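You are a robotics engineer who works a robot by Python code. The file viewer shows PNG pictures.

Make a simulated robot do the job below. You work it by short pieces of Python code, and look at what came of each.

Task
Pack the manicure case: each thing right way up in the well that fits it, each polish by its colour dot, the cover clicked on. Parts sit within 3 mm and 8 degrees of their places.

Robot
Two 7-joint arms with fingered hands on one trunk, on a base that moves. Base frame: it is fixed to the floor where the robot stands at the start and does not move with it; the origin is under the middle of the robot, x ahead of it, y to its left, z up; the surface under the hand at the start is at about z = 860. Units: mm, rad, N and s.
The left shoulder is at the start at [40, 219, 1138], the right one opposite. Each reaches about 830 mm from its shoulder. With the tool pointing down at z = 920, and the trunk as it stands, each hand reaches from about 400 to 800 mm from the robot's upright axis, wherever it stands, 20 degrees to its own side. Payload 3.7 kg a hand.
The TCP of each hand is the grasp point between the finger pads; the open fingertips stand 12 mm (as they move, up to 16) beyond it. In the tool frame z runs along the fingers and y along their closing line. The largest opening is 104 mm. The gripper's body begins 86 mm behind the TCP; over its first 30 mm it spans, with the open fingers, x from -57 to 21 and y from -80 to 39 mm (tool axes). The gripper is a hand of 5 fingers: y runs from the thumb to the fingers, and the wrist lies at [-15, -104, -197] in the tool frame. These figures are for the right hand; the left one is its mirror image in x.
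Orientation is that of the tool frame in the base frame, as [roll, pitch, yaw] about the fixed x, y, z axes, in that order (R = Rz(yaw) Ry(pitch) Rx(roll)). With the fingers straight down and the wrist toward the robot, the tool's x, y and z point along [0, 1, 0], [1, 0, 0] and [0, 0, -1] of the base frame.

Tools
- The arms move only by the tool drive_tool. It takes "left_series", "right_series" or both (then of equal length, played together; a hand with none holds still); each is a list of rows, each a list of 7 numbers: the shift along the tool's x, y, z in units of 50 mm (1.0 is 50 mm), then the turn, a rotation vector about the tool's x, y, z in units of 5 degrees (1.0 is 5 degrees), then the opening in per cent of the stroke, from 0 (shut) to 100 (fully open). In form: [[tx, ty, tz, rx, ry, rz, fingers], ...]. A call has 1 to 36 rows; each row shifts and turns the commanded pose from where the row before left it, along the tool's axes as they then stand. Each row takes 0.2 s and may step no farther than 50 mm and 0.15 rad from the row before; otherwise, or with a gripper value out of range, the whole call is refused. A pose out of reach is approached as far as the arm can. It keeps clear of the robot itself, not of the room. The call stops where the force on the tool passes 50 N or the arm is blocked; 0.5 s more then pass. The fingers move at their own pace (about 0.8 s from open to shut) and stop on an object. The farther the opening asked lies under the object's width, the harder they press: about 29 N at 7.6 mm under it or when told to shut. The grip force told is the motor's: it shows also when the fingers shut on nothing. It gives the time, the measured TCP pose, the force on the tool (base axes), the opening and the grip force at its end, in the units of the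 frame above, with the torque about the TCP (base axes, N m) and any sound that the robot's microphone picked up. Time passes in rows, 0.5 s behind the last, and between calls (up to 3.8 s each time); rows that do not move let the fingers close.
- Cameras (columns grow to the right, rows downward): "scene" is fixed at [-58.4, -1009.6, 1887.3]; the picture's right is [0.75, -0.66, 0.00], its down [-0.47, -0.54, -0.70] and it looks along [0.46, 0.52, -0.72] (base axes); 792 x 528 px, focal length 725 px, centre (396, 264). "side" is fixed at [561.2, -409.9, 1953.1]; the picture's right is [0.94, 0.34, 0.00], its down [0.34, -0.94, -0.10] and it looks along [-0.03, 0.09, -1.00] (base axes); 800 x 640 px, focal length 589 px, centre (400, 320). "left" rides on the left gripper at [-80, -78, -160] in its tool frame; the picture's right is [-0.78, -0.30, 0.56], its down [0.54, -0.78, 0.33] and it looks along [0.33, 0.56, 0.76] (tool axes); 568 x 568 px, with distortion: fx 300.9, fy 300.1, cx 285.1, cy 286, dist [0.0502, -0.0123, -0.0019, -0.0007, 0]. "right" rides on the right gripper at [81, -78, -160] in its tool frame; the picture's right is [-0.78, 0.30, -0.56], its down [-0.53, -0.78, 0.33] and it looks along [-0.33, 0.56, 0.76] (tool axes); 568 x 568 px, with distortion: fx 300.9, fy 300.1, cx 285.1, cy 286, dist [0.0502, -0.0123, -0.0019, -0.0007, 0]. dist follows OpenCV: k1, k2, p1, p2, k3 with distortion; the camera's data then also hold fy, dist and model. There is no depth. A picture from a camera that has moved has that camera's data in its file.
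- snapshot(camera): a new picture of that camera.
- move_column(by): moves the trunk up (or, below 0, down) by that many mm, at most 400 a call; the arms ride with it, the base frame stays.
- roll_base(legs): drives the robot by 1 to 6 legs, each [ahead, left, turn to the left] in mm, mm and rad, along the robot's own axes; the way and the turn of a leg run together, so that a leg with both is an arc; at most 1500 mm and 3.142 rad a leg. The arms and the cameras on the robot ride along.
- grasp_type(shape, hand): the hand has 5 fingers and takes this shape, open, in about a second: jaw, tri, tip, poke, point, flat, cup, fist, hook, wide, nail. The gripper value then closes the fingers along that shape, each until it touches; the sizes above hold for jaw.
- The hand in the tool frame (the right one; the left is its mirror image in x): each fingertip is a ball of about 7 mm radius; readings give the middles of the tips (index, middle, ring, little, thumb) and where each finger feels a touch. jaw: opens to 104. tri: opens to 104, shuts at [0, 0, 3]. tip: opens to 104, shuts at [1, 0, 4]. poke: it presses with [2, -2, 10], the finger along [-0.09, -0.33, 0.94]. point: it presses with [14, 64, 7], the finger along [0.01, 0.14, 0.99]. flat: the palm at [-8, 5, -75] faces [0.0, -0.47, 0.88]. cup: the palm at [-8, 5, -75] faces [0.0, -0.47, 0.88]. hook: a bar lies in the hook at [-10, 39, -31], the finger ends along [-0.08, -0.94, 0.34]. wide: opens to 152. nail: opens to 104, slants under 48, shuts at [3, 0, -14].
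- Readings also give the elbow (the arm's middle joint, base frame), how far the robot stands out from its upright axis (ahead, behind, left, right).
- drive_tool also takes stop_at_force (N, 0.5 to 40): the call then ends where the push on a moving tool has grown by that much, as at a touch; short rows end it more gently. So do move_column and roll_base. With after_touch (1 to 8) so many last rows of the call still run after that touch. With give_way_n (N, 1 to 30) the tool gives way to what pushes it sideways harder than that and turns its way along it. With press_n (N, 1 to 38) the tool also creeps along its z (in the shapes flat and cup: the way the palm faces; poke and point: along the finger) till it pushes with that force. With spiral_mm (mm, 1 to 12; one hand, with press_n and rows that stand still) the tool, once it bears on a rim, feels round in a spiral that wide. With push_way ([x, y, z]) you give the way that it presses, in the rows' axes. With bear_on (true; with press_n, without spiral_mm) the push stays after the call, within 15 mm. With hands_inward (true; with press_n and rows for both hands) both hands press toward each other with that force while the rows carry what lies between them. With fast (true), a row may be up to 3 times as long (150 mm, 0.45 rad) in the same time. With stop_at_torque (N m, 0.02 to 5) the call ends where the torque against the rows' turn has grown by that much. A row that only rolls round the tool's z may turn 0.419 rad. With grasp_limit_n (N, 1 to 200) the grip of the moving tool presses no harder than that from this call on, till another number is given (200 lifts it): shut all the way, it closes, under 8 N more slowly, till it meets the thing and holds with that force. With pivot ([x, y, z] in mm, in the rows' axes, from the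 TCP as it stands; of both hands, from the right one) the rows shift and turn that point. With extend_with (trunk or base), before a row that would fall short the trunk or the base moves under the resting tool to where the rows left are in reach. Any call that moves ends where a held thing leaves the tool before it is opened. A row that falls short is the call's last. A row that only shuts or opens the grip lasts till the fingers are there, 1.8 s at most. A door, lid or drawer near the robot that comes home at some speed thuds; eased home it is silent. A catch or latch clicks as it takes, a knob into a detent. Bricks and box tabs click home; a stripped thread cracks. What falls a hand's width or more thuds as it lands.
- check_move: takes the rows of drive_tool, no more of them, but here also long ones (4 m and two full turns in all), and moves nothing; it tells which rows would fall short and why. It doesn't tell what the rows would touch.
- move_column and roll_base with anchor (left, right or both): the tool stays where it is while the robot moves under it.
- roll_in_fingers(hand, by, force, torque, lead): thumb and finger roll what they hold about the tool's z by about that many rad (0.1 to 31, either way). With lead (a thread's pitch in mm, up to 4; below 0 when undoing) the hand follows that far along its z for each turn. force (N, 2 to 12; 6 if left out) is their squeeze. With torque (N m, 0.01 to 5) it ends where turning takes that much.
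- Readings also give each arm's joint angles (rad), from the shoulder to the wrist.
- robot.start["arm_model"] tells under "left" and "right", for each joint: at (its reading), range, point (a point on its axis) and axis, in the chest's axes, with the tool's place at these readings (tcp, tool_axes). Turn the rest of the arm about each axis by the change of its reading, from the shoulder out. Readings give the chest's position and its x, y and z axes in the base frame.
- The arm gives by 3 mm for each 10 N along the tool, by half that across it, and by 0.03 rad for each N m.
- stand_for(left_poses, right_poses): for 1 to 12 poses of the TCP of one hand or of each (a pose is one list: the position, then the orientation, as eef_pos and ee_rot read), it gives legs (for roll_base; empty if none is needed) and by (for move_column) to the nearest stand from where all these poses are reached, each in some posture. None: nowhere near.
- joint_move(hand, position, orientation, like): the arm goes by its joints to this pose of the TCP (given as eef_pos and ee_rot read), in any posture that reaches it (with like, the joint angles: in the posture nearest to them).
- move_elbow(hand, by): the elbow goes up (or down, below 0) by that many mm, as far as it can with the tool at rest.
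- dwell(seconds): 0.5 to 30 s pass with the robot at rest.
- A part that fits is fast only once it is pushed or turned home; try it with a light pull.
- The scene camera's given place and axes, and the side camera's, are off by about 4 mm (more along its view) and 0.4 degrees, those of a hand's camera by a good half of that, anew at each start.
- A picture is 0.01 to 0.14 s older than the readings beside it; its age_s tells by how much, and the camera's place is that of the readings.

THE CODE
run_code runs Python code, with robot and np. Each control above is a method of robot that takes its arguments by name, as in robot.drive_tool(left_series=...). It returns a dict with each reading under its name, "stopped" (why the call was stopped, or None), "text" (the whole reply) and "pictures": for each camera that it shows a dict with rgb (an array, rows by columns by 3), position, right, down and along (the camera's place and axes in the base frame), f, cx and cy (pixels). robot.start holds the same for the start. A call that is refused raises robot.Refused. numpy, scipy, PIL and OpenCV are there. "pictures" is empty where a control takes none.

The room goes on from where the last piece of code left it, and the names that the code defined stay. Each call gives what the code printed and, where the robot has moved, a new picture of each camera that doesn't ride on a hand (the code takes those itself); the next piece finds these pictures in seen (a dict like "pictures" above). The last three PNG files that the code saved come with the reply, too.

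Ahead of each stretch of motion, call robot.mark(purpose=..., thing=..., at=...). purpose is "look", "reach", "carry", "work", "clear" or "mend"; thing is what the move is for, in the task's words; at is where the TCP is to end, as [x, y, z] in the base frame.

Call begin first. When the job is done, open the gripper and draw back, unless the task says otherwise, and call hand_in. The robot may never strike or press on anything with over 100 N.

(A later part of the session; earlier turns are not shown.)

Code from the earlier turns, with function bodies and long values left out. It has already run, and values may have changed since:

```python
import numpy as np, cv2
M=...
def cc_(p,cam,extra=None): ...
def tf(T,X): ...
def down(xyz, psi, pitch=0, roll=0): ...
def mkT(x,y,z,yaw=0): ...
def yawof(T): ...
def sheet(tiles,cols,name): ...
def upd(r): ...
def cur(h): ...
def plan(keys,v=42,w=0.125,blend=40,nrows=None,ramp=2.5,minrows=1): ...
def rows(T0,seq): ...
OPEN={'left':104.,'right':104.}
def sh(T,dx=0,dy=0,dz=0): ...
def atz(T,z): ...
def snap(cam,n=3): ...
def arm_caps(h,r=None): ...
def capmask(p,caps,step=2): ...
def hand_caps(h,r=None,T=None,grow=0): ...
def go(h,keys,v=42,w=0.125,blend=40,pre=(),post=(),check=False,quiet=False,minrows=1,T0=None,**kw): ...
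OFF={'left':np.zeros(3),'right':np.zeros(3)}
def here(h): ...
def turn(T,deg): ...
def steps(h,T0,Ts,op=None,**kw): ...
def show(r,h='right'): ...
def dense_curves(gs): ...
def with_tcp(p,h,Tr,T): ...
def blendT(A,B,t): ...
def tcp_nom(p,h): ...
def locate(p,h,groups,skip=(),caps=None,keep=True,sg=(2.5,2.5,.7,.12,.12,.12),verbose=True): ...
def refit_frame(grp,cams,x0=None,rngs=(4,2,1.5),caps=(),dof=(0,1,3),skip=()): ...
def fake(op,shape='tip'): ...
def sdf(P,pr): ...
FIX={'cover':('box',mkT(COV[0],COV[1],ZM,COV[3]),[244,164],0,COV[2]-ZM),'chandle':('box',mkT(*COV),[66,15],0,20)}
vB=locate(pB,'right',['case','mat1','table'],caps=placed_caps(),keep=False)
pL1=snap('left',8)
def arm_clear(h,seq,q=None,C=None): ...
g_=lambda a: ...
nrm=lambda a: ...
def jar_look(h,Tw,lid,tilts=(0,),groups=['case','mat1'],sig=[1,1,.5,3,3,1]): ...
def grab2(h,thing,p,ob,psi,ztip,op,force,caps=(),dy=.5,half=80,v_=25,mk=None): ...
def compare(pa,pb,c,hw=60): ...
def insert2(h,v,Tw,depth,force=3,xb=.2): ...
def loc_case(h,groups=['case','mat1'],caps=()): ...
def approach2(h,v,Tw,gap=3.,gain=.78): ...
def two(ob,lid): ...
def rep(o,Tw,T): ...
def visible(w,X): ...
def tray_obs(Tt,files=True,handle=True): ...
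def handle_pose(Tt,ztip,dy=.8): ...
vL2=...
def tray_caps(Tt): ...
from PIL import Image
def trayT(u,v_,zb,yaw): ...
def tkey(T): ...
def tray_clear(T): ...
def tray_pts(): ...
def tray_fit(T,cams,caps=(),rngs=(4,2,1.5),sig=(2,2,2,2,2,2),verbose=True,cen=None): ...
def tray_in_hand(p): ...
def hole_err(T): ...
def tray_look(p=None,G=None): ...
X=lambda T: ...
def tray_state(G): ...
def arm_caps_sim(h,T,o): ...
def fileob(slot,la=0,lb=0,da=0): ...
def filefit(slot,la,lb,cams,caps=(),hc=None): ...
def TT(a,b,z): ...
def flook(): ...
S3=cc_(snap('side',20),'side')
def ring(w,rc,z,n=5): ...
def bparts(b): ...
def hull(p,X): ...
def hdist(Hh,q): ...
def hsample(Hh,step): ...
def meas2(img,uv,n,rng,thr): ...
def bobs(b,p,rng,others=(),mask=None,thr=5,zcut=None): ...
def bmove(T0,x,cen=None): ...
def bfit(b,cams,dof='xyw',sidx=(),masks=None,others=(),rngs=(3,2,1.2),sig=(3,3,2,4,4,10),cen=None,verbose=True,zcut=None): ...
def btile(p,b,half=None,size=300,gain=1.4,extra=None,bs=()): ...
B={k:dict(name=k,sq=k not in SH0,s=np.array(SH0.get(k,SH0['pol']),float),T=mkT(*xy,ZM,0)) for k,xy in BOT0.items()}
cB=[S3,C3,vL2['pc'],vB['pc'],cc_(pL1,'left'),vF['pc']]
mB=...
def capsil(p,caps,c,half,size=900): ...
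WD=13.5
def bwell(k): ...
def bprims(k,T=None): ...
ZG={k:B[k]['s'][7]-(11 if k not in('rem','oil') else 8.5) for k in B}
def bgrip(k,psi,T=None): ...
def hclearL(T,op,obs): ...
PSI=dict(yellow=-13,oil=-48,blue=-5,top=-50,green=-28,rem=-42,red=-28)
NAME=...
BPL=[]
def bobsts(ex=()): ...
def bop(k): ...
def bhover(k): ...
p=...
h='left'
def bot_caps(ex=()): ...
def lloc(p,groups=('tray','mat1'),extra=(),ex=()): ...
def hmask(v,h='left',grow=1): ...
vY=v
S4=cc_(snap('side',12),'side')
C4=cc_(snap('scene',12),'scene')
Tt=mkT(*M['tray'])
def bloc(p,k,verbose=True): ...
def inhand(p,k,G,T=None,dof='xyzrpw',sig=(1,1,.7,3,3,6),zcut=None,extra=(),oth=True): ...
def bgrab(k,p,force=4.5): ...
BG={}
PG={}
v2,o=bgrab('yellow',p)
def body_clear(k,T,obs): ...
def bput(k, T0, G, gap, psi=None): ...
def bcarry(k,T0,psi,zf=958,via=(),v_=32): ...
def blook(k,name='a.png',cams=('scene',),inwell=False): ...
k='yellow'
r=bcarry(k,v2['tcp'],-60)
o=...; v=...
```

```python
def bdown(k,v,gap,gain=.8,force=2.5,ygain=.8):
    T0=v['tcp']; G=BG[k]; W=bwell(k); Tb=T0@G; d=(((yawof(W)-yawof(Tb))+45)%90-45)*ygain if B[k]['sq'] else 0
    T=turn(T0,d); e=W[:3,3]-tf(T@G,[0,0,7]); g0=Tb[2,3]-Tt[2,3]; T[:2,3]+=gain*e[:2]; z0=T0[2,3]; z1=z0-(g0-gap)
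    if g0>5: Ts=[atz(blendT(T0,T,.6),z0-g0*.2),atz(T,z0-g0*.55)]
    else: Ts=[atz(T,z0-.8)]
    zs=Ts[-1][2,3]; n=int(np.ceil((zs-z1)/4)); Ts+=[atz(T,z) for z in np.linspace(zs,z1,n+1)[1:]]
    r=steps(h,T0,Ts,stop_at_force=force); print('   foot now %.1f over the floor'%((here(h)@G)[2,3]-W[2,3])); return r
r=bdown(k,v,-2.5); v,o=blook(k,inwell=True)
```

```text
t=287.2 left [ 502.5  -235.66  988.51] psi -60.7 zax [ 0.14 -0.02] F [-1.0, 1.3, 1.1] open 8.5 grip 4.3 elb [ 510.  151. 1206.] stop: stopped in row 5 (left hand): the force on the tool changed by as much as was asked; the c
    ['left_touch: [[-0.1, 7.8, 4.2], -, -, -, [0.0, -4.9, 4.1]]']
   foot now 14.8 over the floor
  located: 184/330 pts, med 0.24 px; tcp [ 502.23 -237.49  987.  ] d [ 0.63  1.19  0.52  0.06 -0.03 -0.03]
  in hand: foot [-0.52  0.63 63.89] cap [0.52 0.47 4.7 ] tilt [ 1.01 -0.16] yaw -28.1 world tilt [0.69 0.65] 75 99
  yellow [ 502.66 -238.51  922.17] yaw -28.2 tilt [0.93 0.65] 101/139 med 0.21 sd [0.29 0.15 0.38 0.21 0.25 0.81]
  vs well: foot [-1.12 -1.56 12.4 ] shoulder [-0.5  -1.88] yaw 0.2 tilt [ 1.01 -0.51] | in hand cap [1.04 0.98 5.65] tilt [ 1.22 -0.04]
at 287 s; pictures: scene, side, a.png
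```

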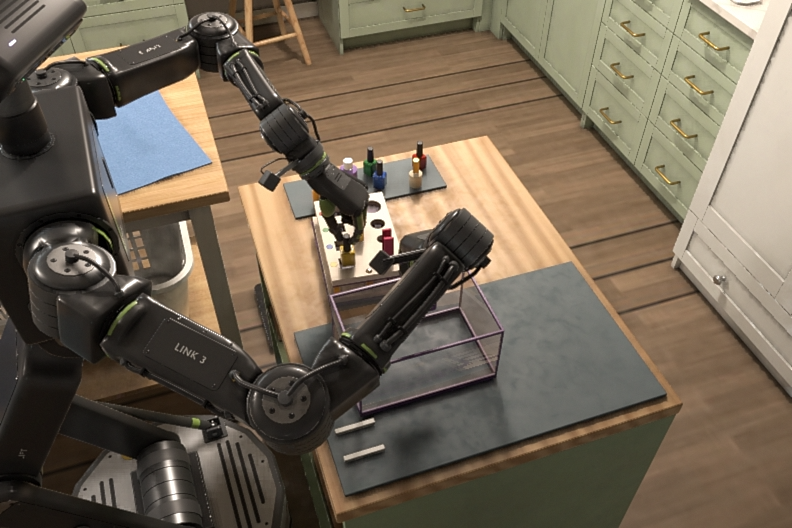

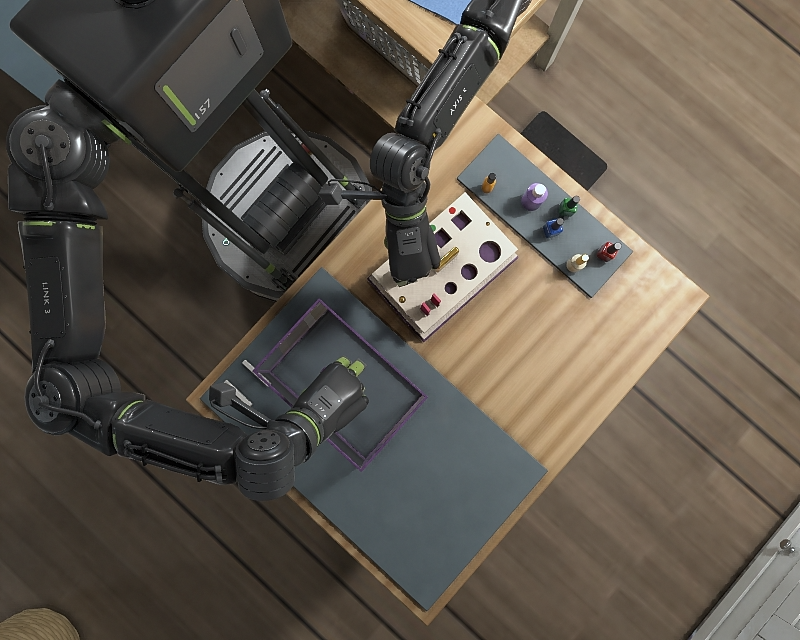

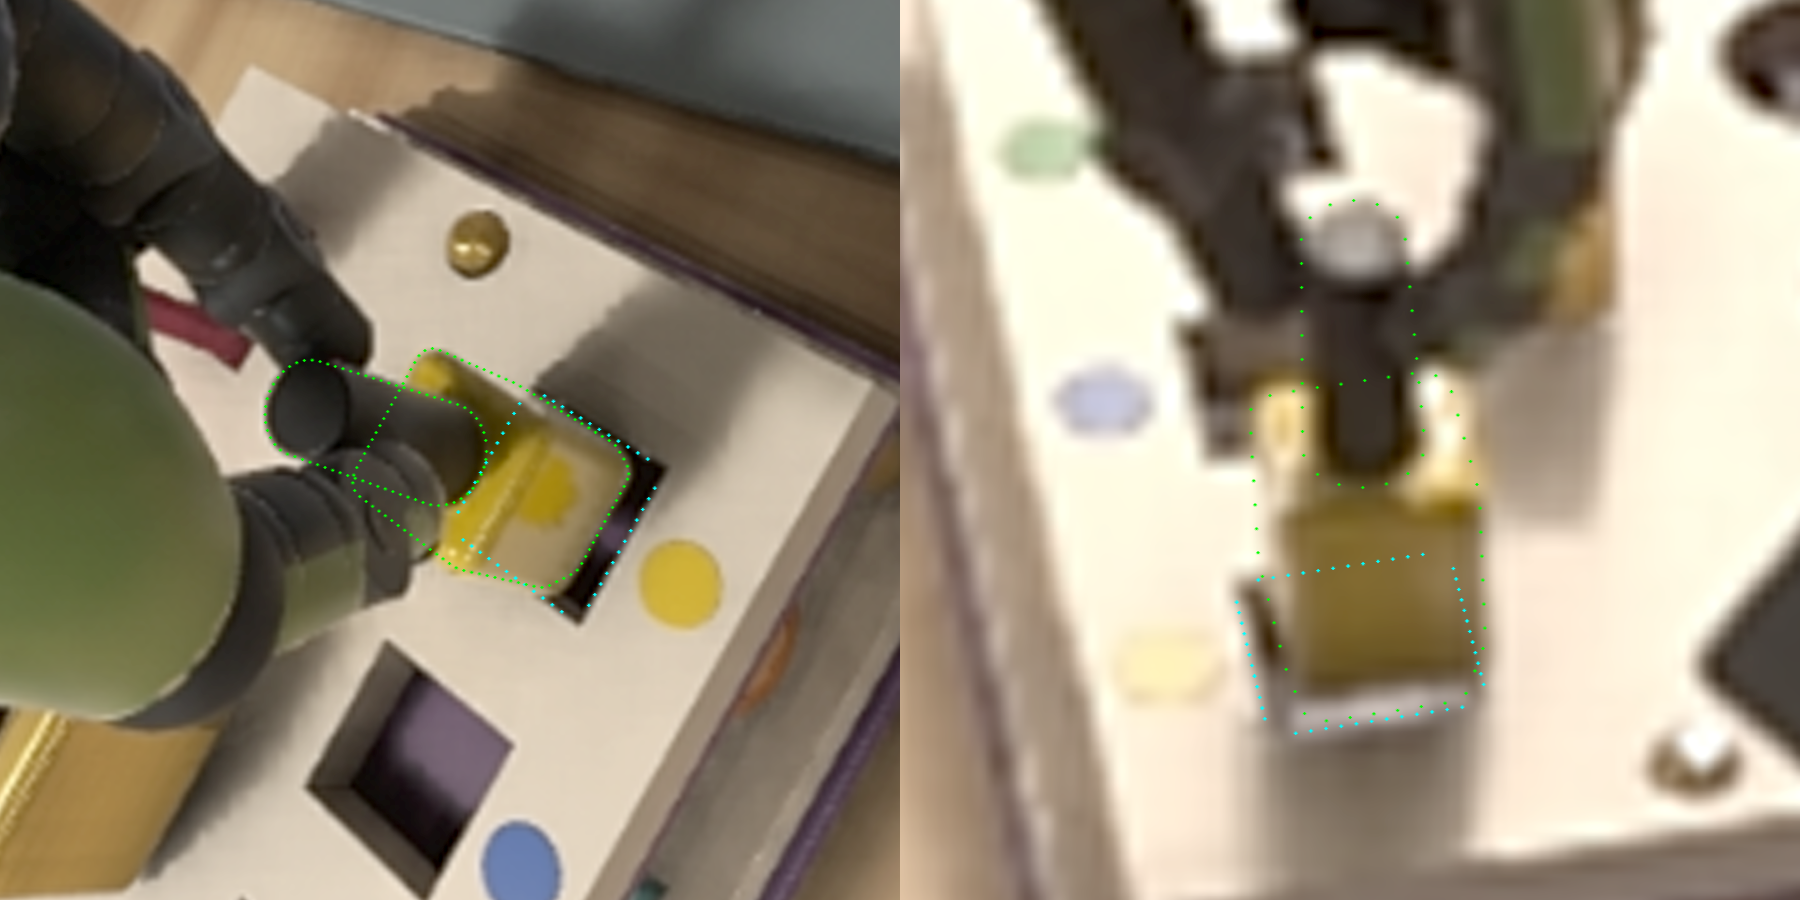

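```python
def bparts(b):
    w0,rb,w1,hb,rc,d0,d1,H=b['s']; rb=max(rb,.2); an=np.radians([0,22,45,68,90])
    if b['sq']:
        rc=max(rc,.5); body=np.concatenate([ring(w0-2*rb*(1-np.sin(a)),max(.1,rc-rb*(1-np.sin(a))),rb*(1-np.cos(a))) for a in an]+[ring(w1-2*rc*(1-np.sin(a)),max(.1,rc*np.sin(a)),hb-rc*(1-np.cos(a))) for a in an])
    else: body=np.concatenate([ring(w0-2*rb*(1-np.sin(a)),None,rb*(1-np.cos(a))) for a in an[::2]]+[ring(w1,None,hb-.6),ring(w1-1,None,hb)])
    return [body,np.r_[ring(d0,None,hb),ring(d1,None,H-.8),ring(d1-1.4,None,H)]]
cB2=[vL2['pc'],vB['pc'],cc_(pL1,'left'),vY['pc'],v2['pc'],S3]; mB2=[None,None,None,capmask(vY['pc'],hand_caps(h,T=vY['tcp'],r=fake(28),grow=1),4),capmask(v2['pc'],hand_caps(h,T=v2['tcp'],r=fake(9),grow=1),4),None]
B1={}
for k_ in B:
    b=dict(B[k_]); s=b['s'].copy(); s[0]=s[2]-.5; s[1]=2.5 if b['sq'] else 1.5; b['s']=s; B[k_]=b
for k_ in B:
    B1[k_]=bfit(B[k_],cB2,'xyw',[0,1,2,3,5,6,7]+([4] if B[k_]['sq'] else []),mB2,[B[j] for j in B if j!=k_],(2,1.5,1.2))
sheet([btile(c,B1[k_],size=330,gain=1.7) for k_ in ('yellow','blue','red','oil','top') for c in cB2[:5]],5,'a.png')
```

```text
yellow [601.21  30.1  867.  ] yaw 18.5 tilt [0. 0.] 269/455 med 0.31 sd [0.11 0.07 0.62] s [23.23  5.14 25.35 37.08  3.78 15.05 13.15 70.81]
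  oil [595.31 -17.55 867.  ] yaw 0.0 tilt [0. 0.] 280/419 med 0.25 sd [0.1  0.04] s [20.29  3.39 20.4  44.54  0.   12.22 13.6  67.47]
  rem [683.05 -13.65 867.  ] yaw 0.0 tilt [0. 0.] 350/577 med 0.29 sd [0.1  0.05] s [37.08  2.4  36.34 54.12  0.   18.67 19.96 72.83]
  green [750.11  -6.93 867.  ] yaw 11.1 tilt [0. 0.] 309/446 med 0.20 sd [0.07 0.07 1.07] s [25.47  5.2  25.34 34.56  3.74 15.07 12.6  69.69]
  blue [735.88 -54.97 867.  ] yaw 36.5 tilt [0. 0.] 315/537 med 0.32 sd [0.09 0.06 0.98] s [26.07  4.84 26.34 34.15  4.89 14.98 12.21 69.87]
  top [ 797.76 -102.28  867.  ] yaw 0.0 tilt [0. 0.] 261/500 med 0.38 sd [0.11 0.07] s [27.94  2.81 26.16 36.5   0.   13.3  13.67 68.22]
  red [845.21 -62.52 867.  ] yaw -7.9 tilt [0. 0.] 289/487 med 0.31 sd [0.12 0.07 0.89] s [25.1   5.25 24.99 34.91  3.63 14.97 12.5  69.1 ]
at 287 s; pictures: a.png
```

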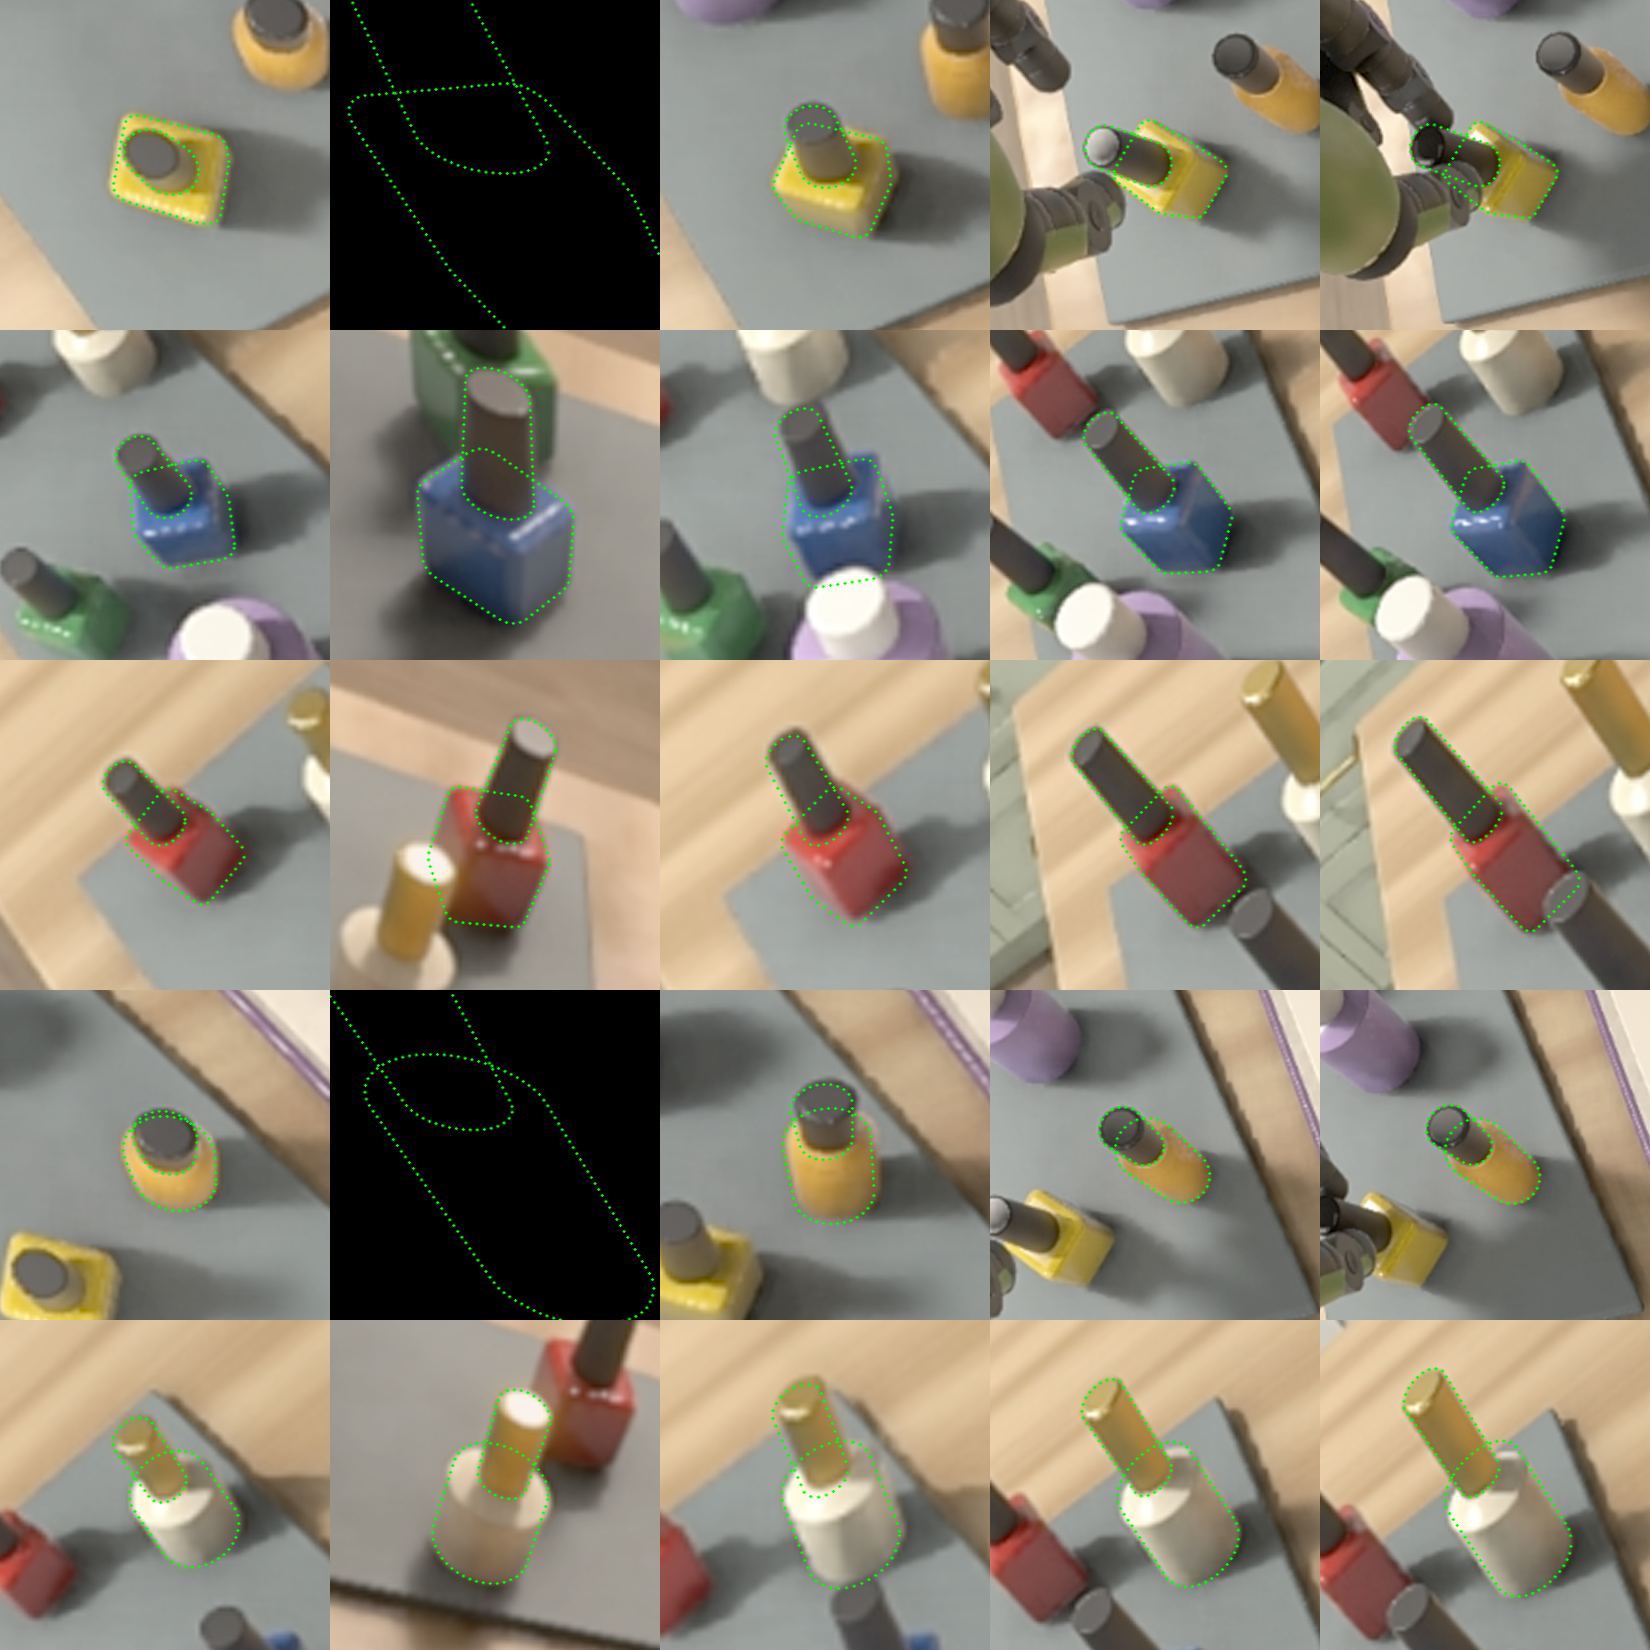

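```python
for k_ in B:
    s=dict(oil=[20.3,2.5,20.3,45,0,12.6,13.4,67],rem=[37.2,2,37.2,53.8,0,19,19.8,73],top=[27.2,2.5,27.2,36.8,0,13.3,13.5,68.8]).get(k_,[25.2,4.2,25.2,35,3.9,15,12.5,69.7])
    B[k_]=bfit(dict(B1[k_],s=np.array(s,float)),cB2,'xyw',(),mB2,[B[j] for j in B if j!=k_],(2,1.5,1.2))
FZ={'yellow':63.0}
def blook(k,name='a.png',cams=('scene',),inwell=False,p=None):
    p=p or snap(h,6); G=BG[k].copy(); c=tf(G,[0,0,ZG[k]]); G[2,3]=FZ[k]; Tb=here(h)@G; s=B[k]['s']
    v=lloc(p,['tray'],[(tf(Tb,[0,0,8]),tf(Tb,[0,0,s[3]-7]),s[2]*(.8 if B[k]['sq'] else .66)),(tf(Tb,[0,0,s[3]]),tf(Tb,[0,0,s[7]]),s[5]*.7)],[k])
    zc=max(0,Tt[2,3]+1.5-(v['tcp']@G)[2,3]) if inwell else None
    if zc is not None and zc<2.5: zc=None
    _,o,G=inhand(p,k,G,v['tcp'],zcut=zc,extra=tray_caps(Tt)[:2],sig=(1.5,1.5,.12,3,3,6))
    cs=[v['pc']]+[cc_(snap(c,10),c) for c in cams]; BG[k]=G
    D=np.linalg.inv(bwell(k))@o['T']; print('  vs well: foot',D[:3,3],'shoulder',tf(D,[0,0,s[3]])[:2],'yaw %.1f'%((yawof(D)+45)%90-45),'tilt',np.degrees(D[:2,2]))
    Xw=dense_curves(['tray'])['tray.'+k][0]
    sheet([btile(cs[0],o,60,900,extra=Xw)]+[btile(c,o,30,900,extra=Xw) for c in cs[1:2]],2,name); return v,o
_,_,Gg=inhand(PG['yellow'],'yellow',np.linalg.inv(v2['tcp'])@B['yellow']['T'],v2['tcp'],sig=(1,1,.2,1,1,4))
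v,o=blook('yellow',inwell=True)
```

```text
yellow [602.18  30.69 867.  ] yaw 16.7 tilt [0. 0.] 243/428 med 0.31 sd [0.06 0.06 0.59]
  oil [595.52 -17.52 867.  ] yaw 0.0 tilt [0. 0.] 273/407 med 0.26 sd [0.05 0.04]
  rem [683.08 -13.63 867.  ] yaw 0.0 tilt [0. 0.] 318/578 med 0.34 sd [0.07 0.05]
  green [750.07  -6.98 867.  ] yaw 12.4 tilt [0. 0.] 297/445 med 0.23 sd [0.07 0.06 0.84]
  blue [735.65 -54.99 867.  ] yaw 36.8 tilt [0. 0.] 289/536 med 0.36 sd [0.08 0.06 0.97]
  top [ 797.63 -102.35  867.  ] yaw 0.0 tilt [0. 0.] 255/504 med 0.39 sd [0.09 0.07]
  red [845.19 -62.53 867.  ] yaw -7.8 tilt [0. 0.] 263/486 med 0.33 sd [0.1  0.07 0.63]
  in hand: foot [ 0.37  0.95 63.27] cap [0.46 0.18 4.07] tilt [ 0.09 -0.74] yaw 16.5 world tilt [-0.46  0.23] 76 106
  located: 186/334 pts, med 0.25 px; tcp [ 502.23 -237.49  987.  ] d [ 0.63  1.19  0.52  0.06 -0.03 -0.04]
  in hand: foot [ 0.21  0.75 62.99] cap [0.38 0.37 3.79] tilt [ 0.16 -0.38] yaw -28.4 world tilt [-0.16  0.42] 77 103
  vs well: foot [-0.61 -1.57 14.24] shoulder [-0.43 -1.36] yaw 0.0 tilt [0.29 0.34]
at 287 s; pictures: a.png
```

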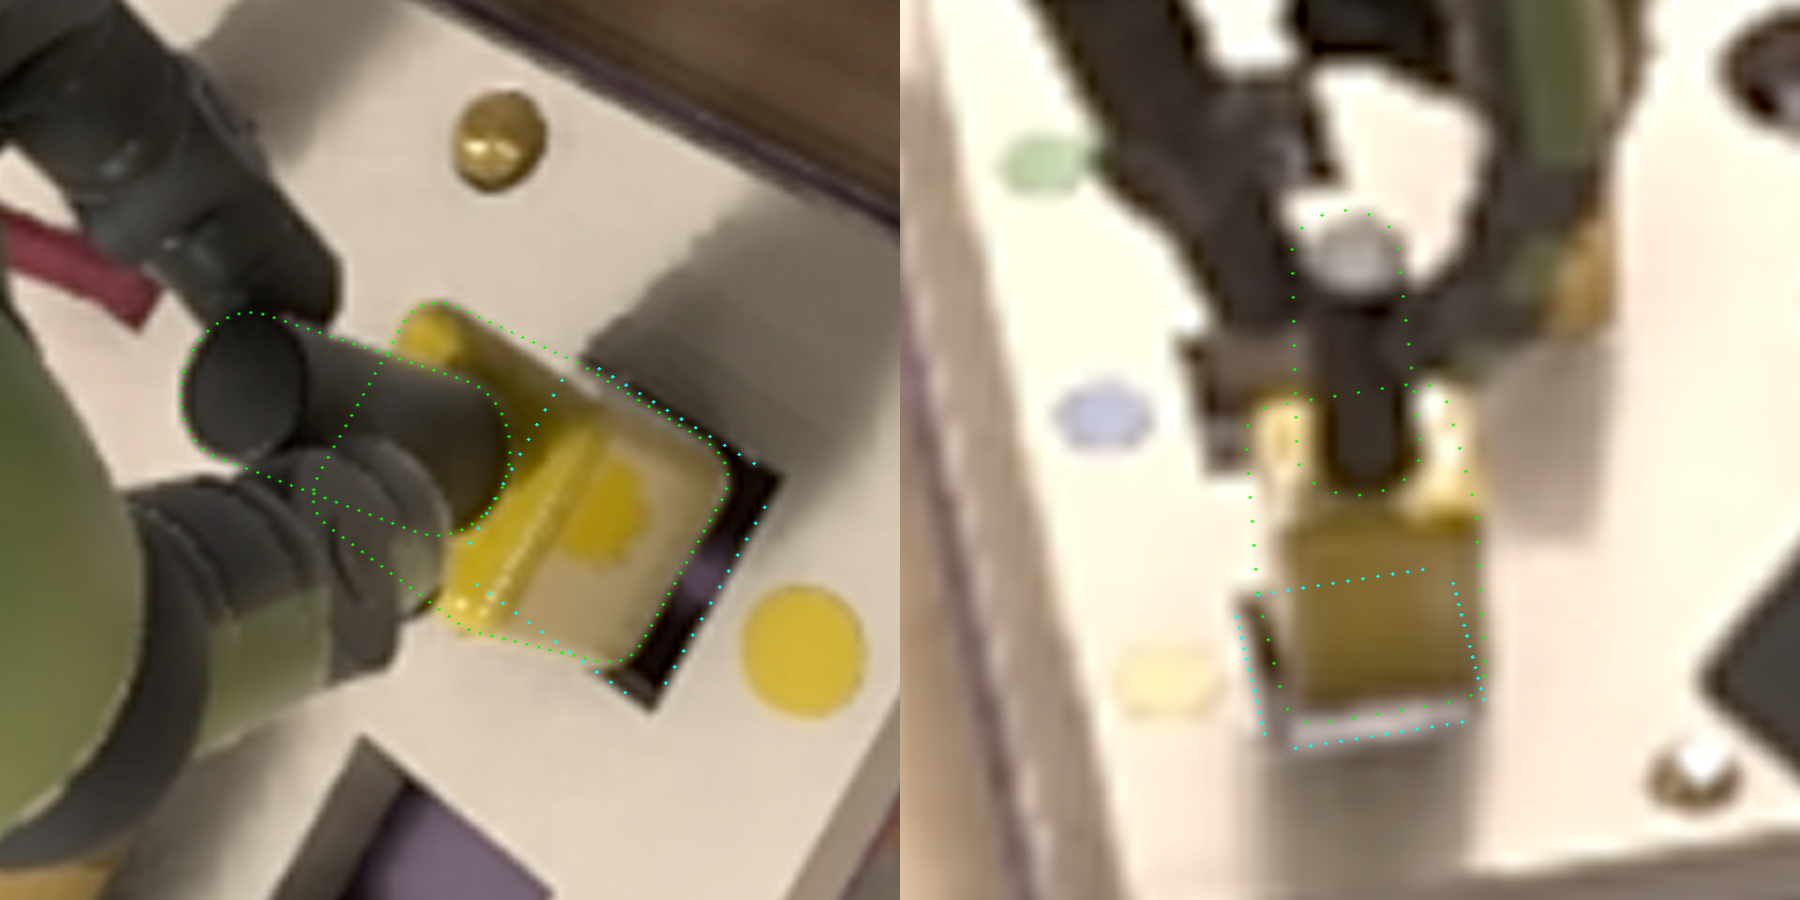

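```python
k='yellow'; T0=v['tcp']; W=bwell(k); e=W[:3,3]-o['T'][:3,3]; T1=sh(T0,*(e[:2]*.85),1.0)
r=steps(h,T0,[atz(blendT(T0,T1,.4),T1[2,3]),T1]); v,o=blook(k,inwell=True)
```

```text
t=288.1 left [ 502.13 -237.19  987.9 ] psi -60.7 zax [ 0.17 -0.07] F [0.7, 0.1, -0.5] open 8.4 grip 4.8 elb [ 509.  152. 1207.] stop: None
    ['left_touch: [[0.1, 8.3, 4.1], -, -, -, [-0.6, -5.1, 4.3]]']
  located: 192/338 pts, med 0.32 px; tcp [ 501.46 -236.2   988.2 ] d [ 0.33  0.92  0.73  0.05 -0.02 -0.01]
  in hand: foot [-0.24  0.44 62.99] cap [0.19 0.21 3.79] tilt [ 0.42 -0.23] yaw -28.3 world tilt [0.03 0.37] 82 104
  vs well: foot [ 0.05  0.15 15.44] shoulder [0.25 0.24] yaw 0.1 tilt [0.34 0.15]
at 288 s; pictures: scene, side, a.png
```

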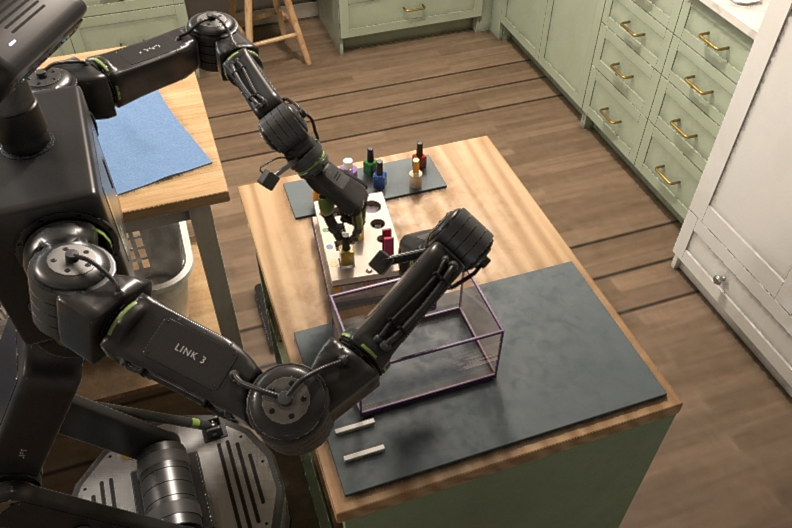

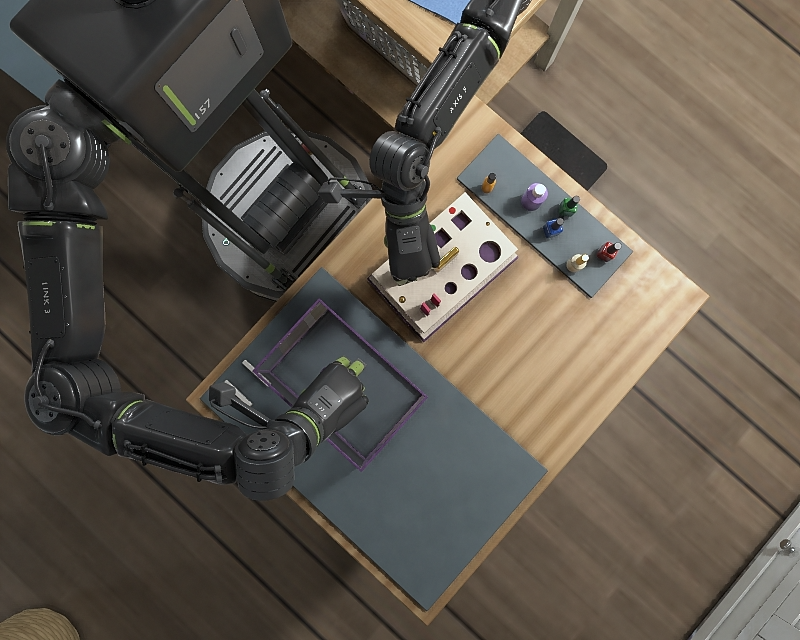

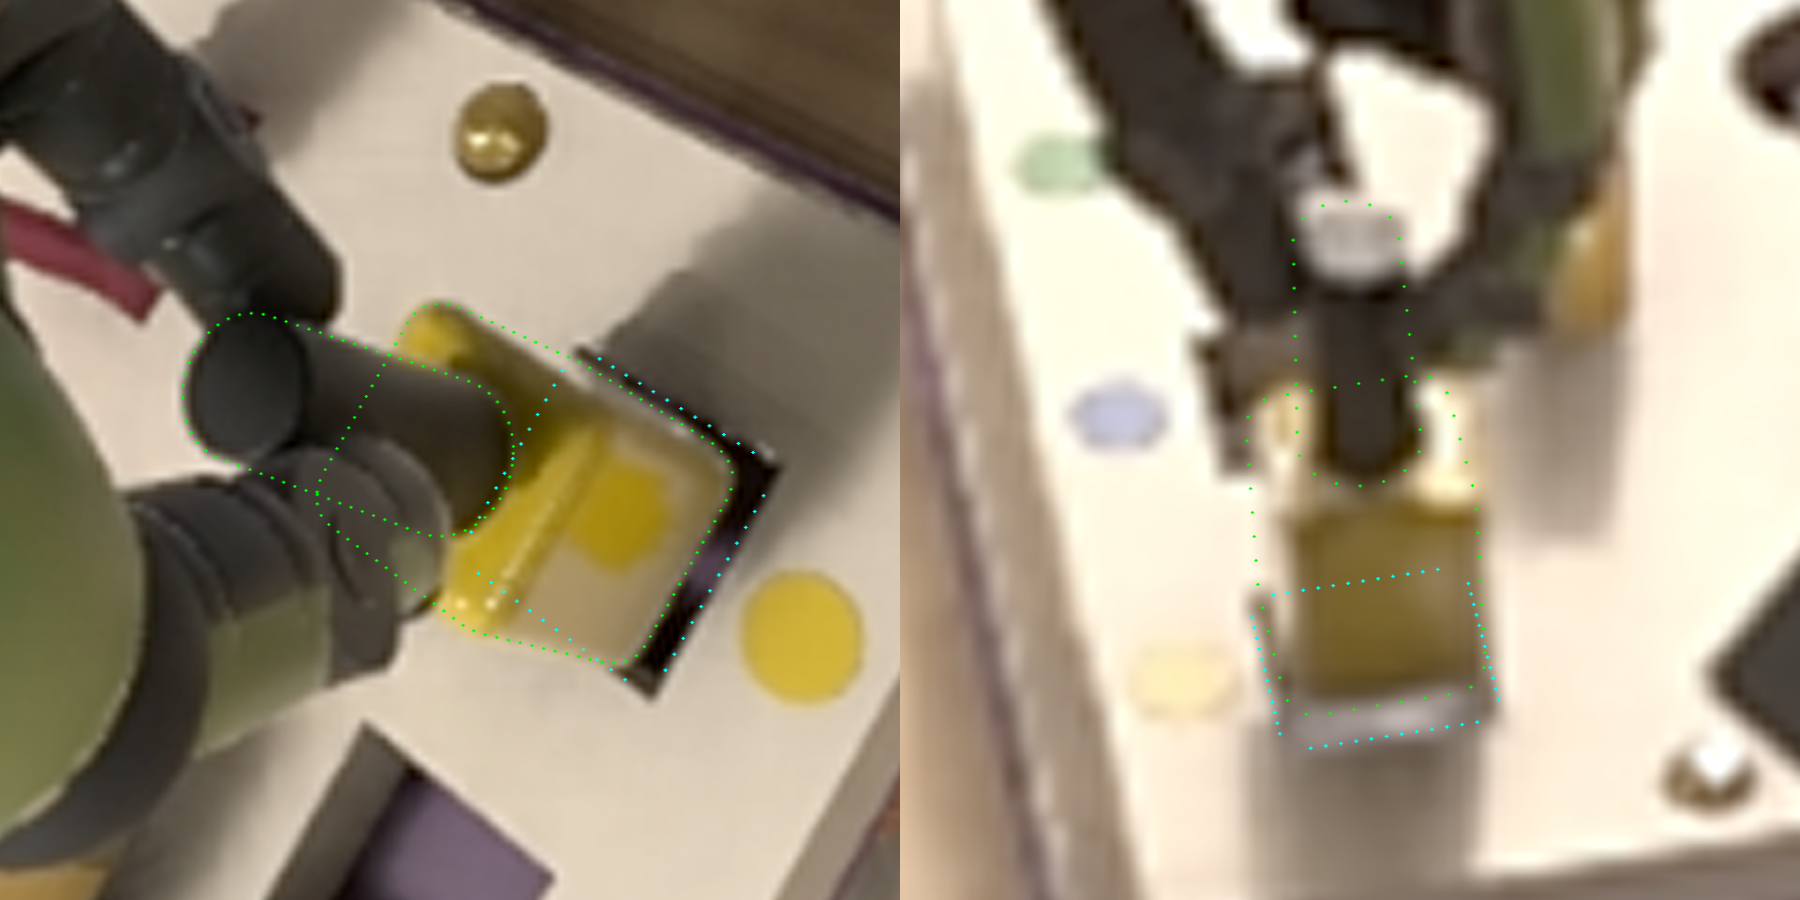

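```python
def bins(k,v,o,gain=.8,force=2.5,bias=(0,0),extra=1.5):
    T0=v['tcp']; W=bwell(k); e=W[:3,3]+W[:3,0]*bias[0]+W[:3,1]*bias[1]-o['T'][:3,3]; d=(((yawof(W)-yawof(o['T']))+45)%90-45)*.8 if B[k]['sq'] else 0
    T=turn(T0,d); T[:2,3]+=gain*e[:2]; z0=T0[2,3]; z1=z0+e[2]-extra; n=int(np.ceil((z0-2-z1)/3.5))
    pre=[atz(T,z0-.2),atz(T,z0-.7)] if np.hypot(*e[:2])>.5 else []
    r=steps(h,T0,pre+[atz(T,z) for z in np.linspace(z0-2,z1,n+1)],stop_at_force=force); print('   foot now %.1f over the floor'%((here(h)@BG[k])[2,3]-W[2,3])); return r
r=bins(k,v,o,bias=(-.25,0)); v,o=blook(k,inwell=True)
```

```text
t=290.0 left [ 503.06 -236.9   972.1 ] psi -60.7 zax [ 0.17 -0.07] F [-0.7, 0.2, 1.1] open 8.4 grip 4.4 elb [ 507.  154. 1195.] stop: stopped in row 6 (left hand): the force on the tool changed by as much as was asked; the c
    ['left_touch: [[0.4, 7.1, 3.8], -, -, -, [0.4, -4.7, 3.9]]']
   foot now -0.7 over the floor
  located: 156/307 pts, med 0.39 px; tcp [ 501.62 -236.67  972.81] d [ 0.17  0.53  0.39  0.05 -0.07 -0.01]
  in hand: foot [-0.32  0.12 62.99] cap [0.21 0.32 3.8 ] tilt [0.51 0.2 ] yaw -28.9 world tilt [0.37 0.09] 49 65
  vs well: foot [-0.26  0.11  0.05] shoulder [-0.1  -0.06] yaw -0.5 tilt [ 0.26 -0.28]
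at 290 s; pictures: scene, side, a.png
```

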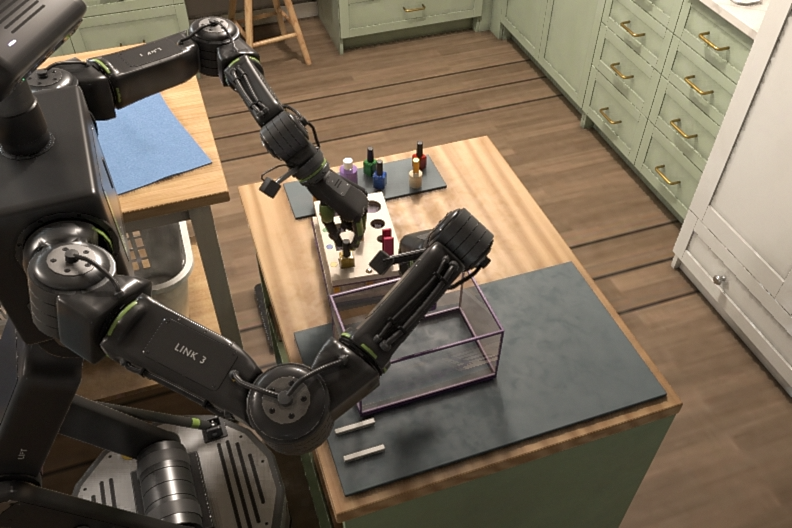

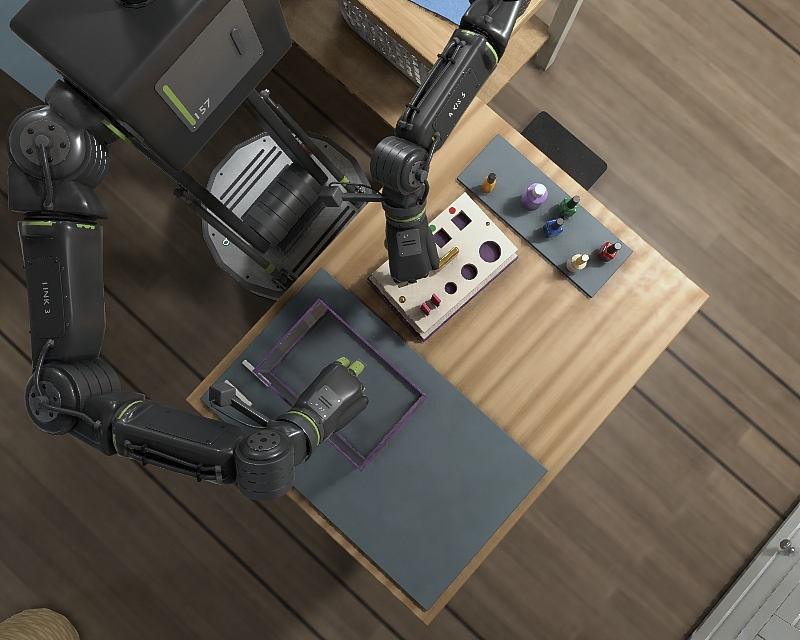

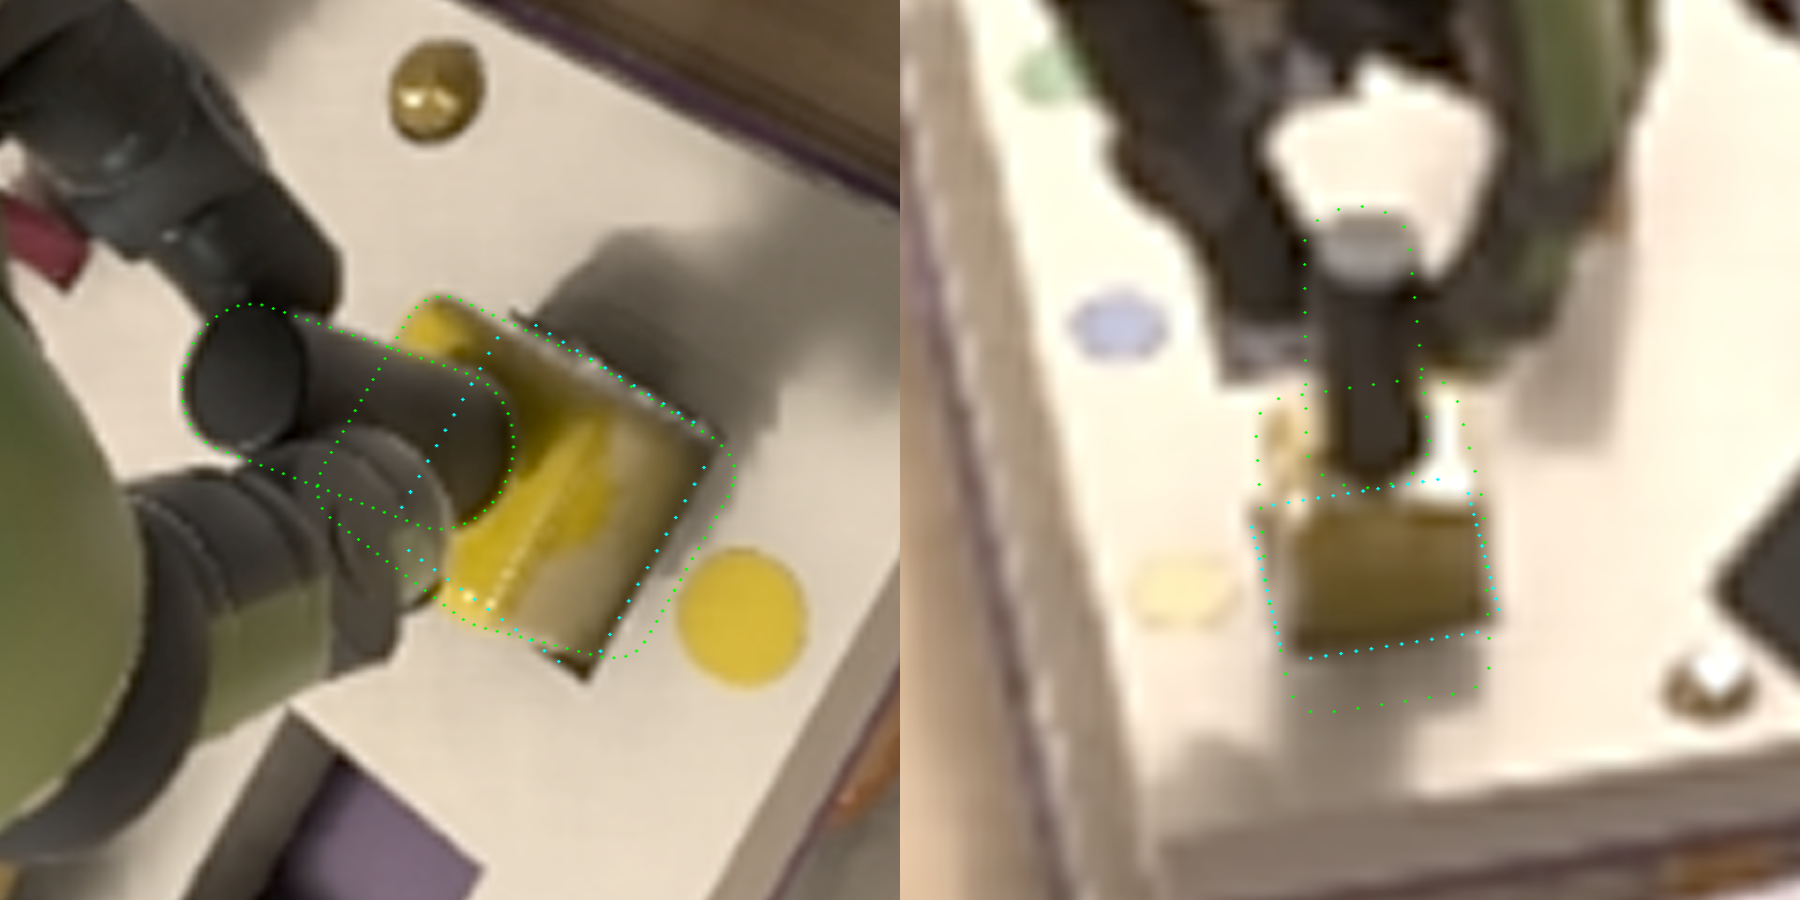

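```python
def brelease(k,o,nxt,Hn=None,zc=1016):
    T0=here(h); op=float(round(B[k]['s'][6]+12)); k0=sh(T0,dz=.3); B[k]=dict(B[k],T=o['T'].copy())
    if k not in BPL: BPL.append(k)
    Hn=bhover(nxt) if Hn is None else Hn; opn=bop(nxt) if nxt else op; opn=opn if abs(opn-op)>=3.2 else op
    a=atz(T0,zc); keys=[(a,op),(atz(blendT(a,Hn,.5),zc+3),op),(atz(blendT(a,Hn,.96),max(zc-18,Hn[2,3])),op),(Hn,op)]
    seq=plan([(k0,op)]+keys,v=44,w=.125,blend=45); seq=[(T,op if i<len(seq)//2 else opn) for i,(T,_) in enumerate(seq)]
    obs=dict(bobsts(),cover=FIX['cover'],chandle=FIX['chandle']); cl=[hclearL(T,o_,obs) for T,o_ in [(k0,op)]+seq]; print(len(seq),'rows; clear',[c[0] for c in cl]); arm_clear(h,seq)
    t=robot.check_move(left_series=rows(k0,seq))['text']
    if min(c[0] for c in cl[3:])<9 or min(c[0] for c in cl)<3 or 'every row is in reach' not in t: print('NOT MOVED',t[:200],cl); return None
    robot.mark(purpose='clear',thing=NAME[k],at=list(map(float,a[:3,3]))); r=steps(h,T0,[k0],[op])
    if nxt: robot.mark(purpose='reach',thing=NAME[nxt],at=list(map(float,bgrip(nxt,PSI[nxt])[:3,3])))
    r=upd(robot.drive_tool(left_series=rows(k0,seq))); OPEN[h]=seq[-1][1]; show(r,h); print('   err',(here(h)-Hn)[:3,3]); return r
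r=brelease('yellow',o,'oil')
p=snap(h,5); S4=cc_(snap('side',12),'side'); C4=cc_(snap('scene',12),'scene')
def tray_refit(dof=(0,1,3)):
    global Tt
    refit_frame('tray',[S4,C4],caps=arm_caps('right')+arm_caps('left')+tray_caps(Tt)+bot_caps(),skip=('tray.s1','tray.s2','tray.h1','tray.h2')+tuple('tray.'+k for k in BPL),dof=dof); Tt=mkT(*M['tray'])
tray_refit((0,1,2,3))
Image.fromarray(p['rgb']).resize((1136,1136),Image.LANCZOS).save('c.png')
```

```text
10 rows; clear [3.7, 3.7, 15.1, 32.2, 46.3, 47.7, 63.2, 66.1, 43.8, 23.5, 16.7]
  arm: forearm 225 upper 460 end 405 489 elbow z [1198, 1211, 1218, 1219, 1218, 1215, 1212, 1206, 1199, 1196] err 0.0 margin 0.42
t=291.3 left [ 500.02 -236.77  974.01] psi -60.7 zax [ 0.17 -0.07] F [-0.7, -0.7, 0.6] open 21.9 grip 0.0 elb [ 510.  152. 1197.] stop: None
t=293.8 left [595.42 -15.57 956.71] psi -48.4 zax [-0.44 -0.11] F [0.1, 0.0, 0.7] open 25.1 grip 0.2 elb [ 428.  342. 1195.] stop: None
   err [-0.1   1.94 -0.79]
tray [ 567.82 -190.46  924.05   61.63] 916 med 0.17
at 294 s; pictures: scene, side, c.png
```

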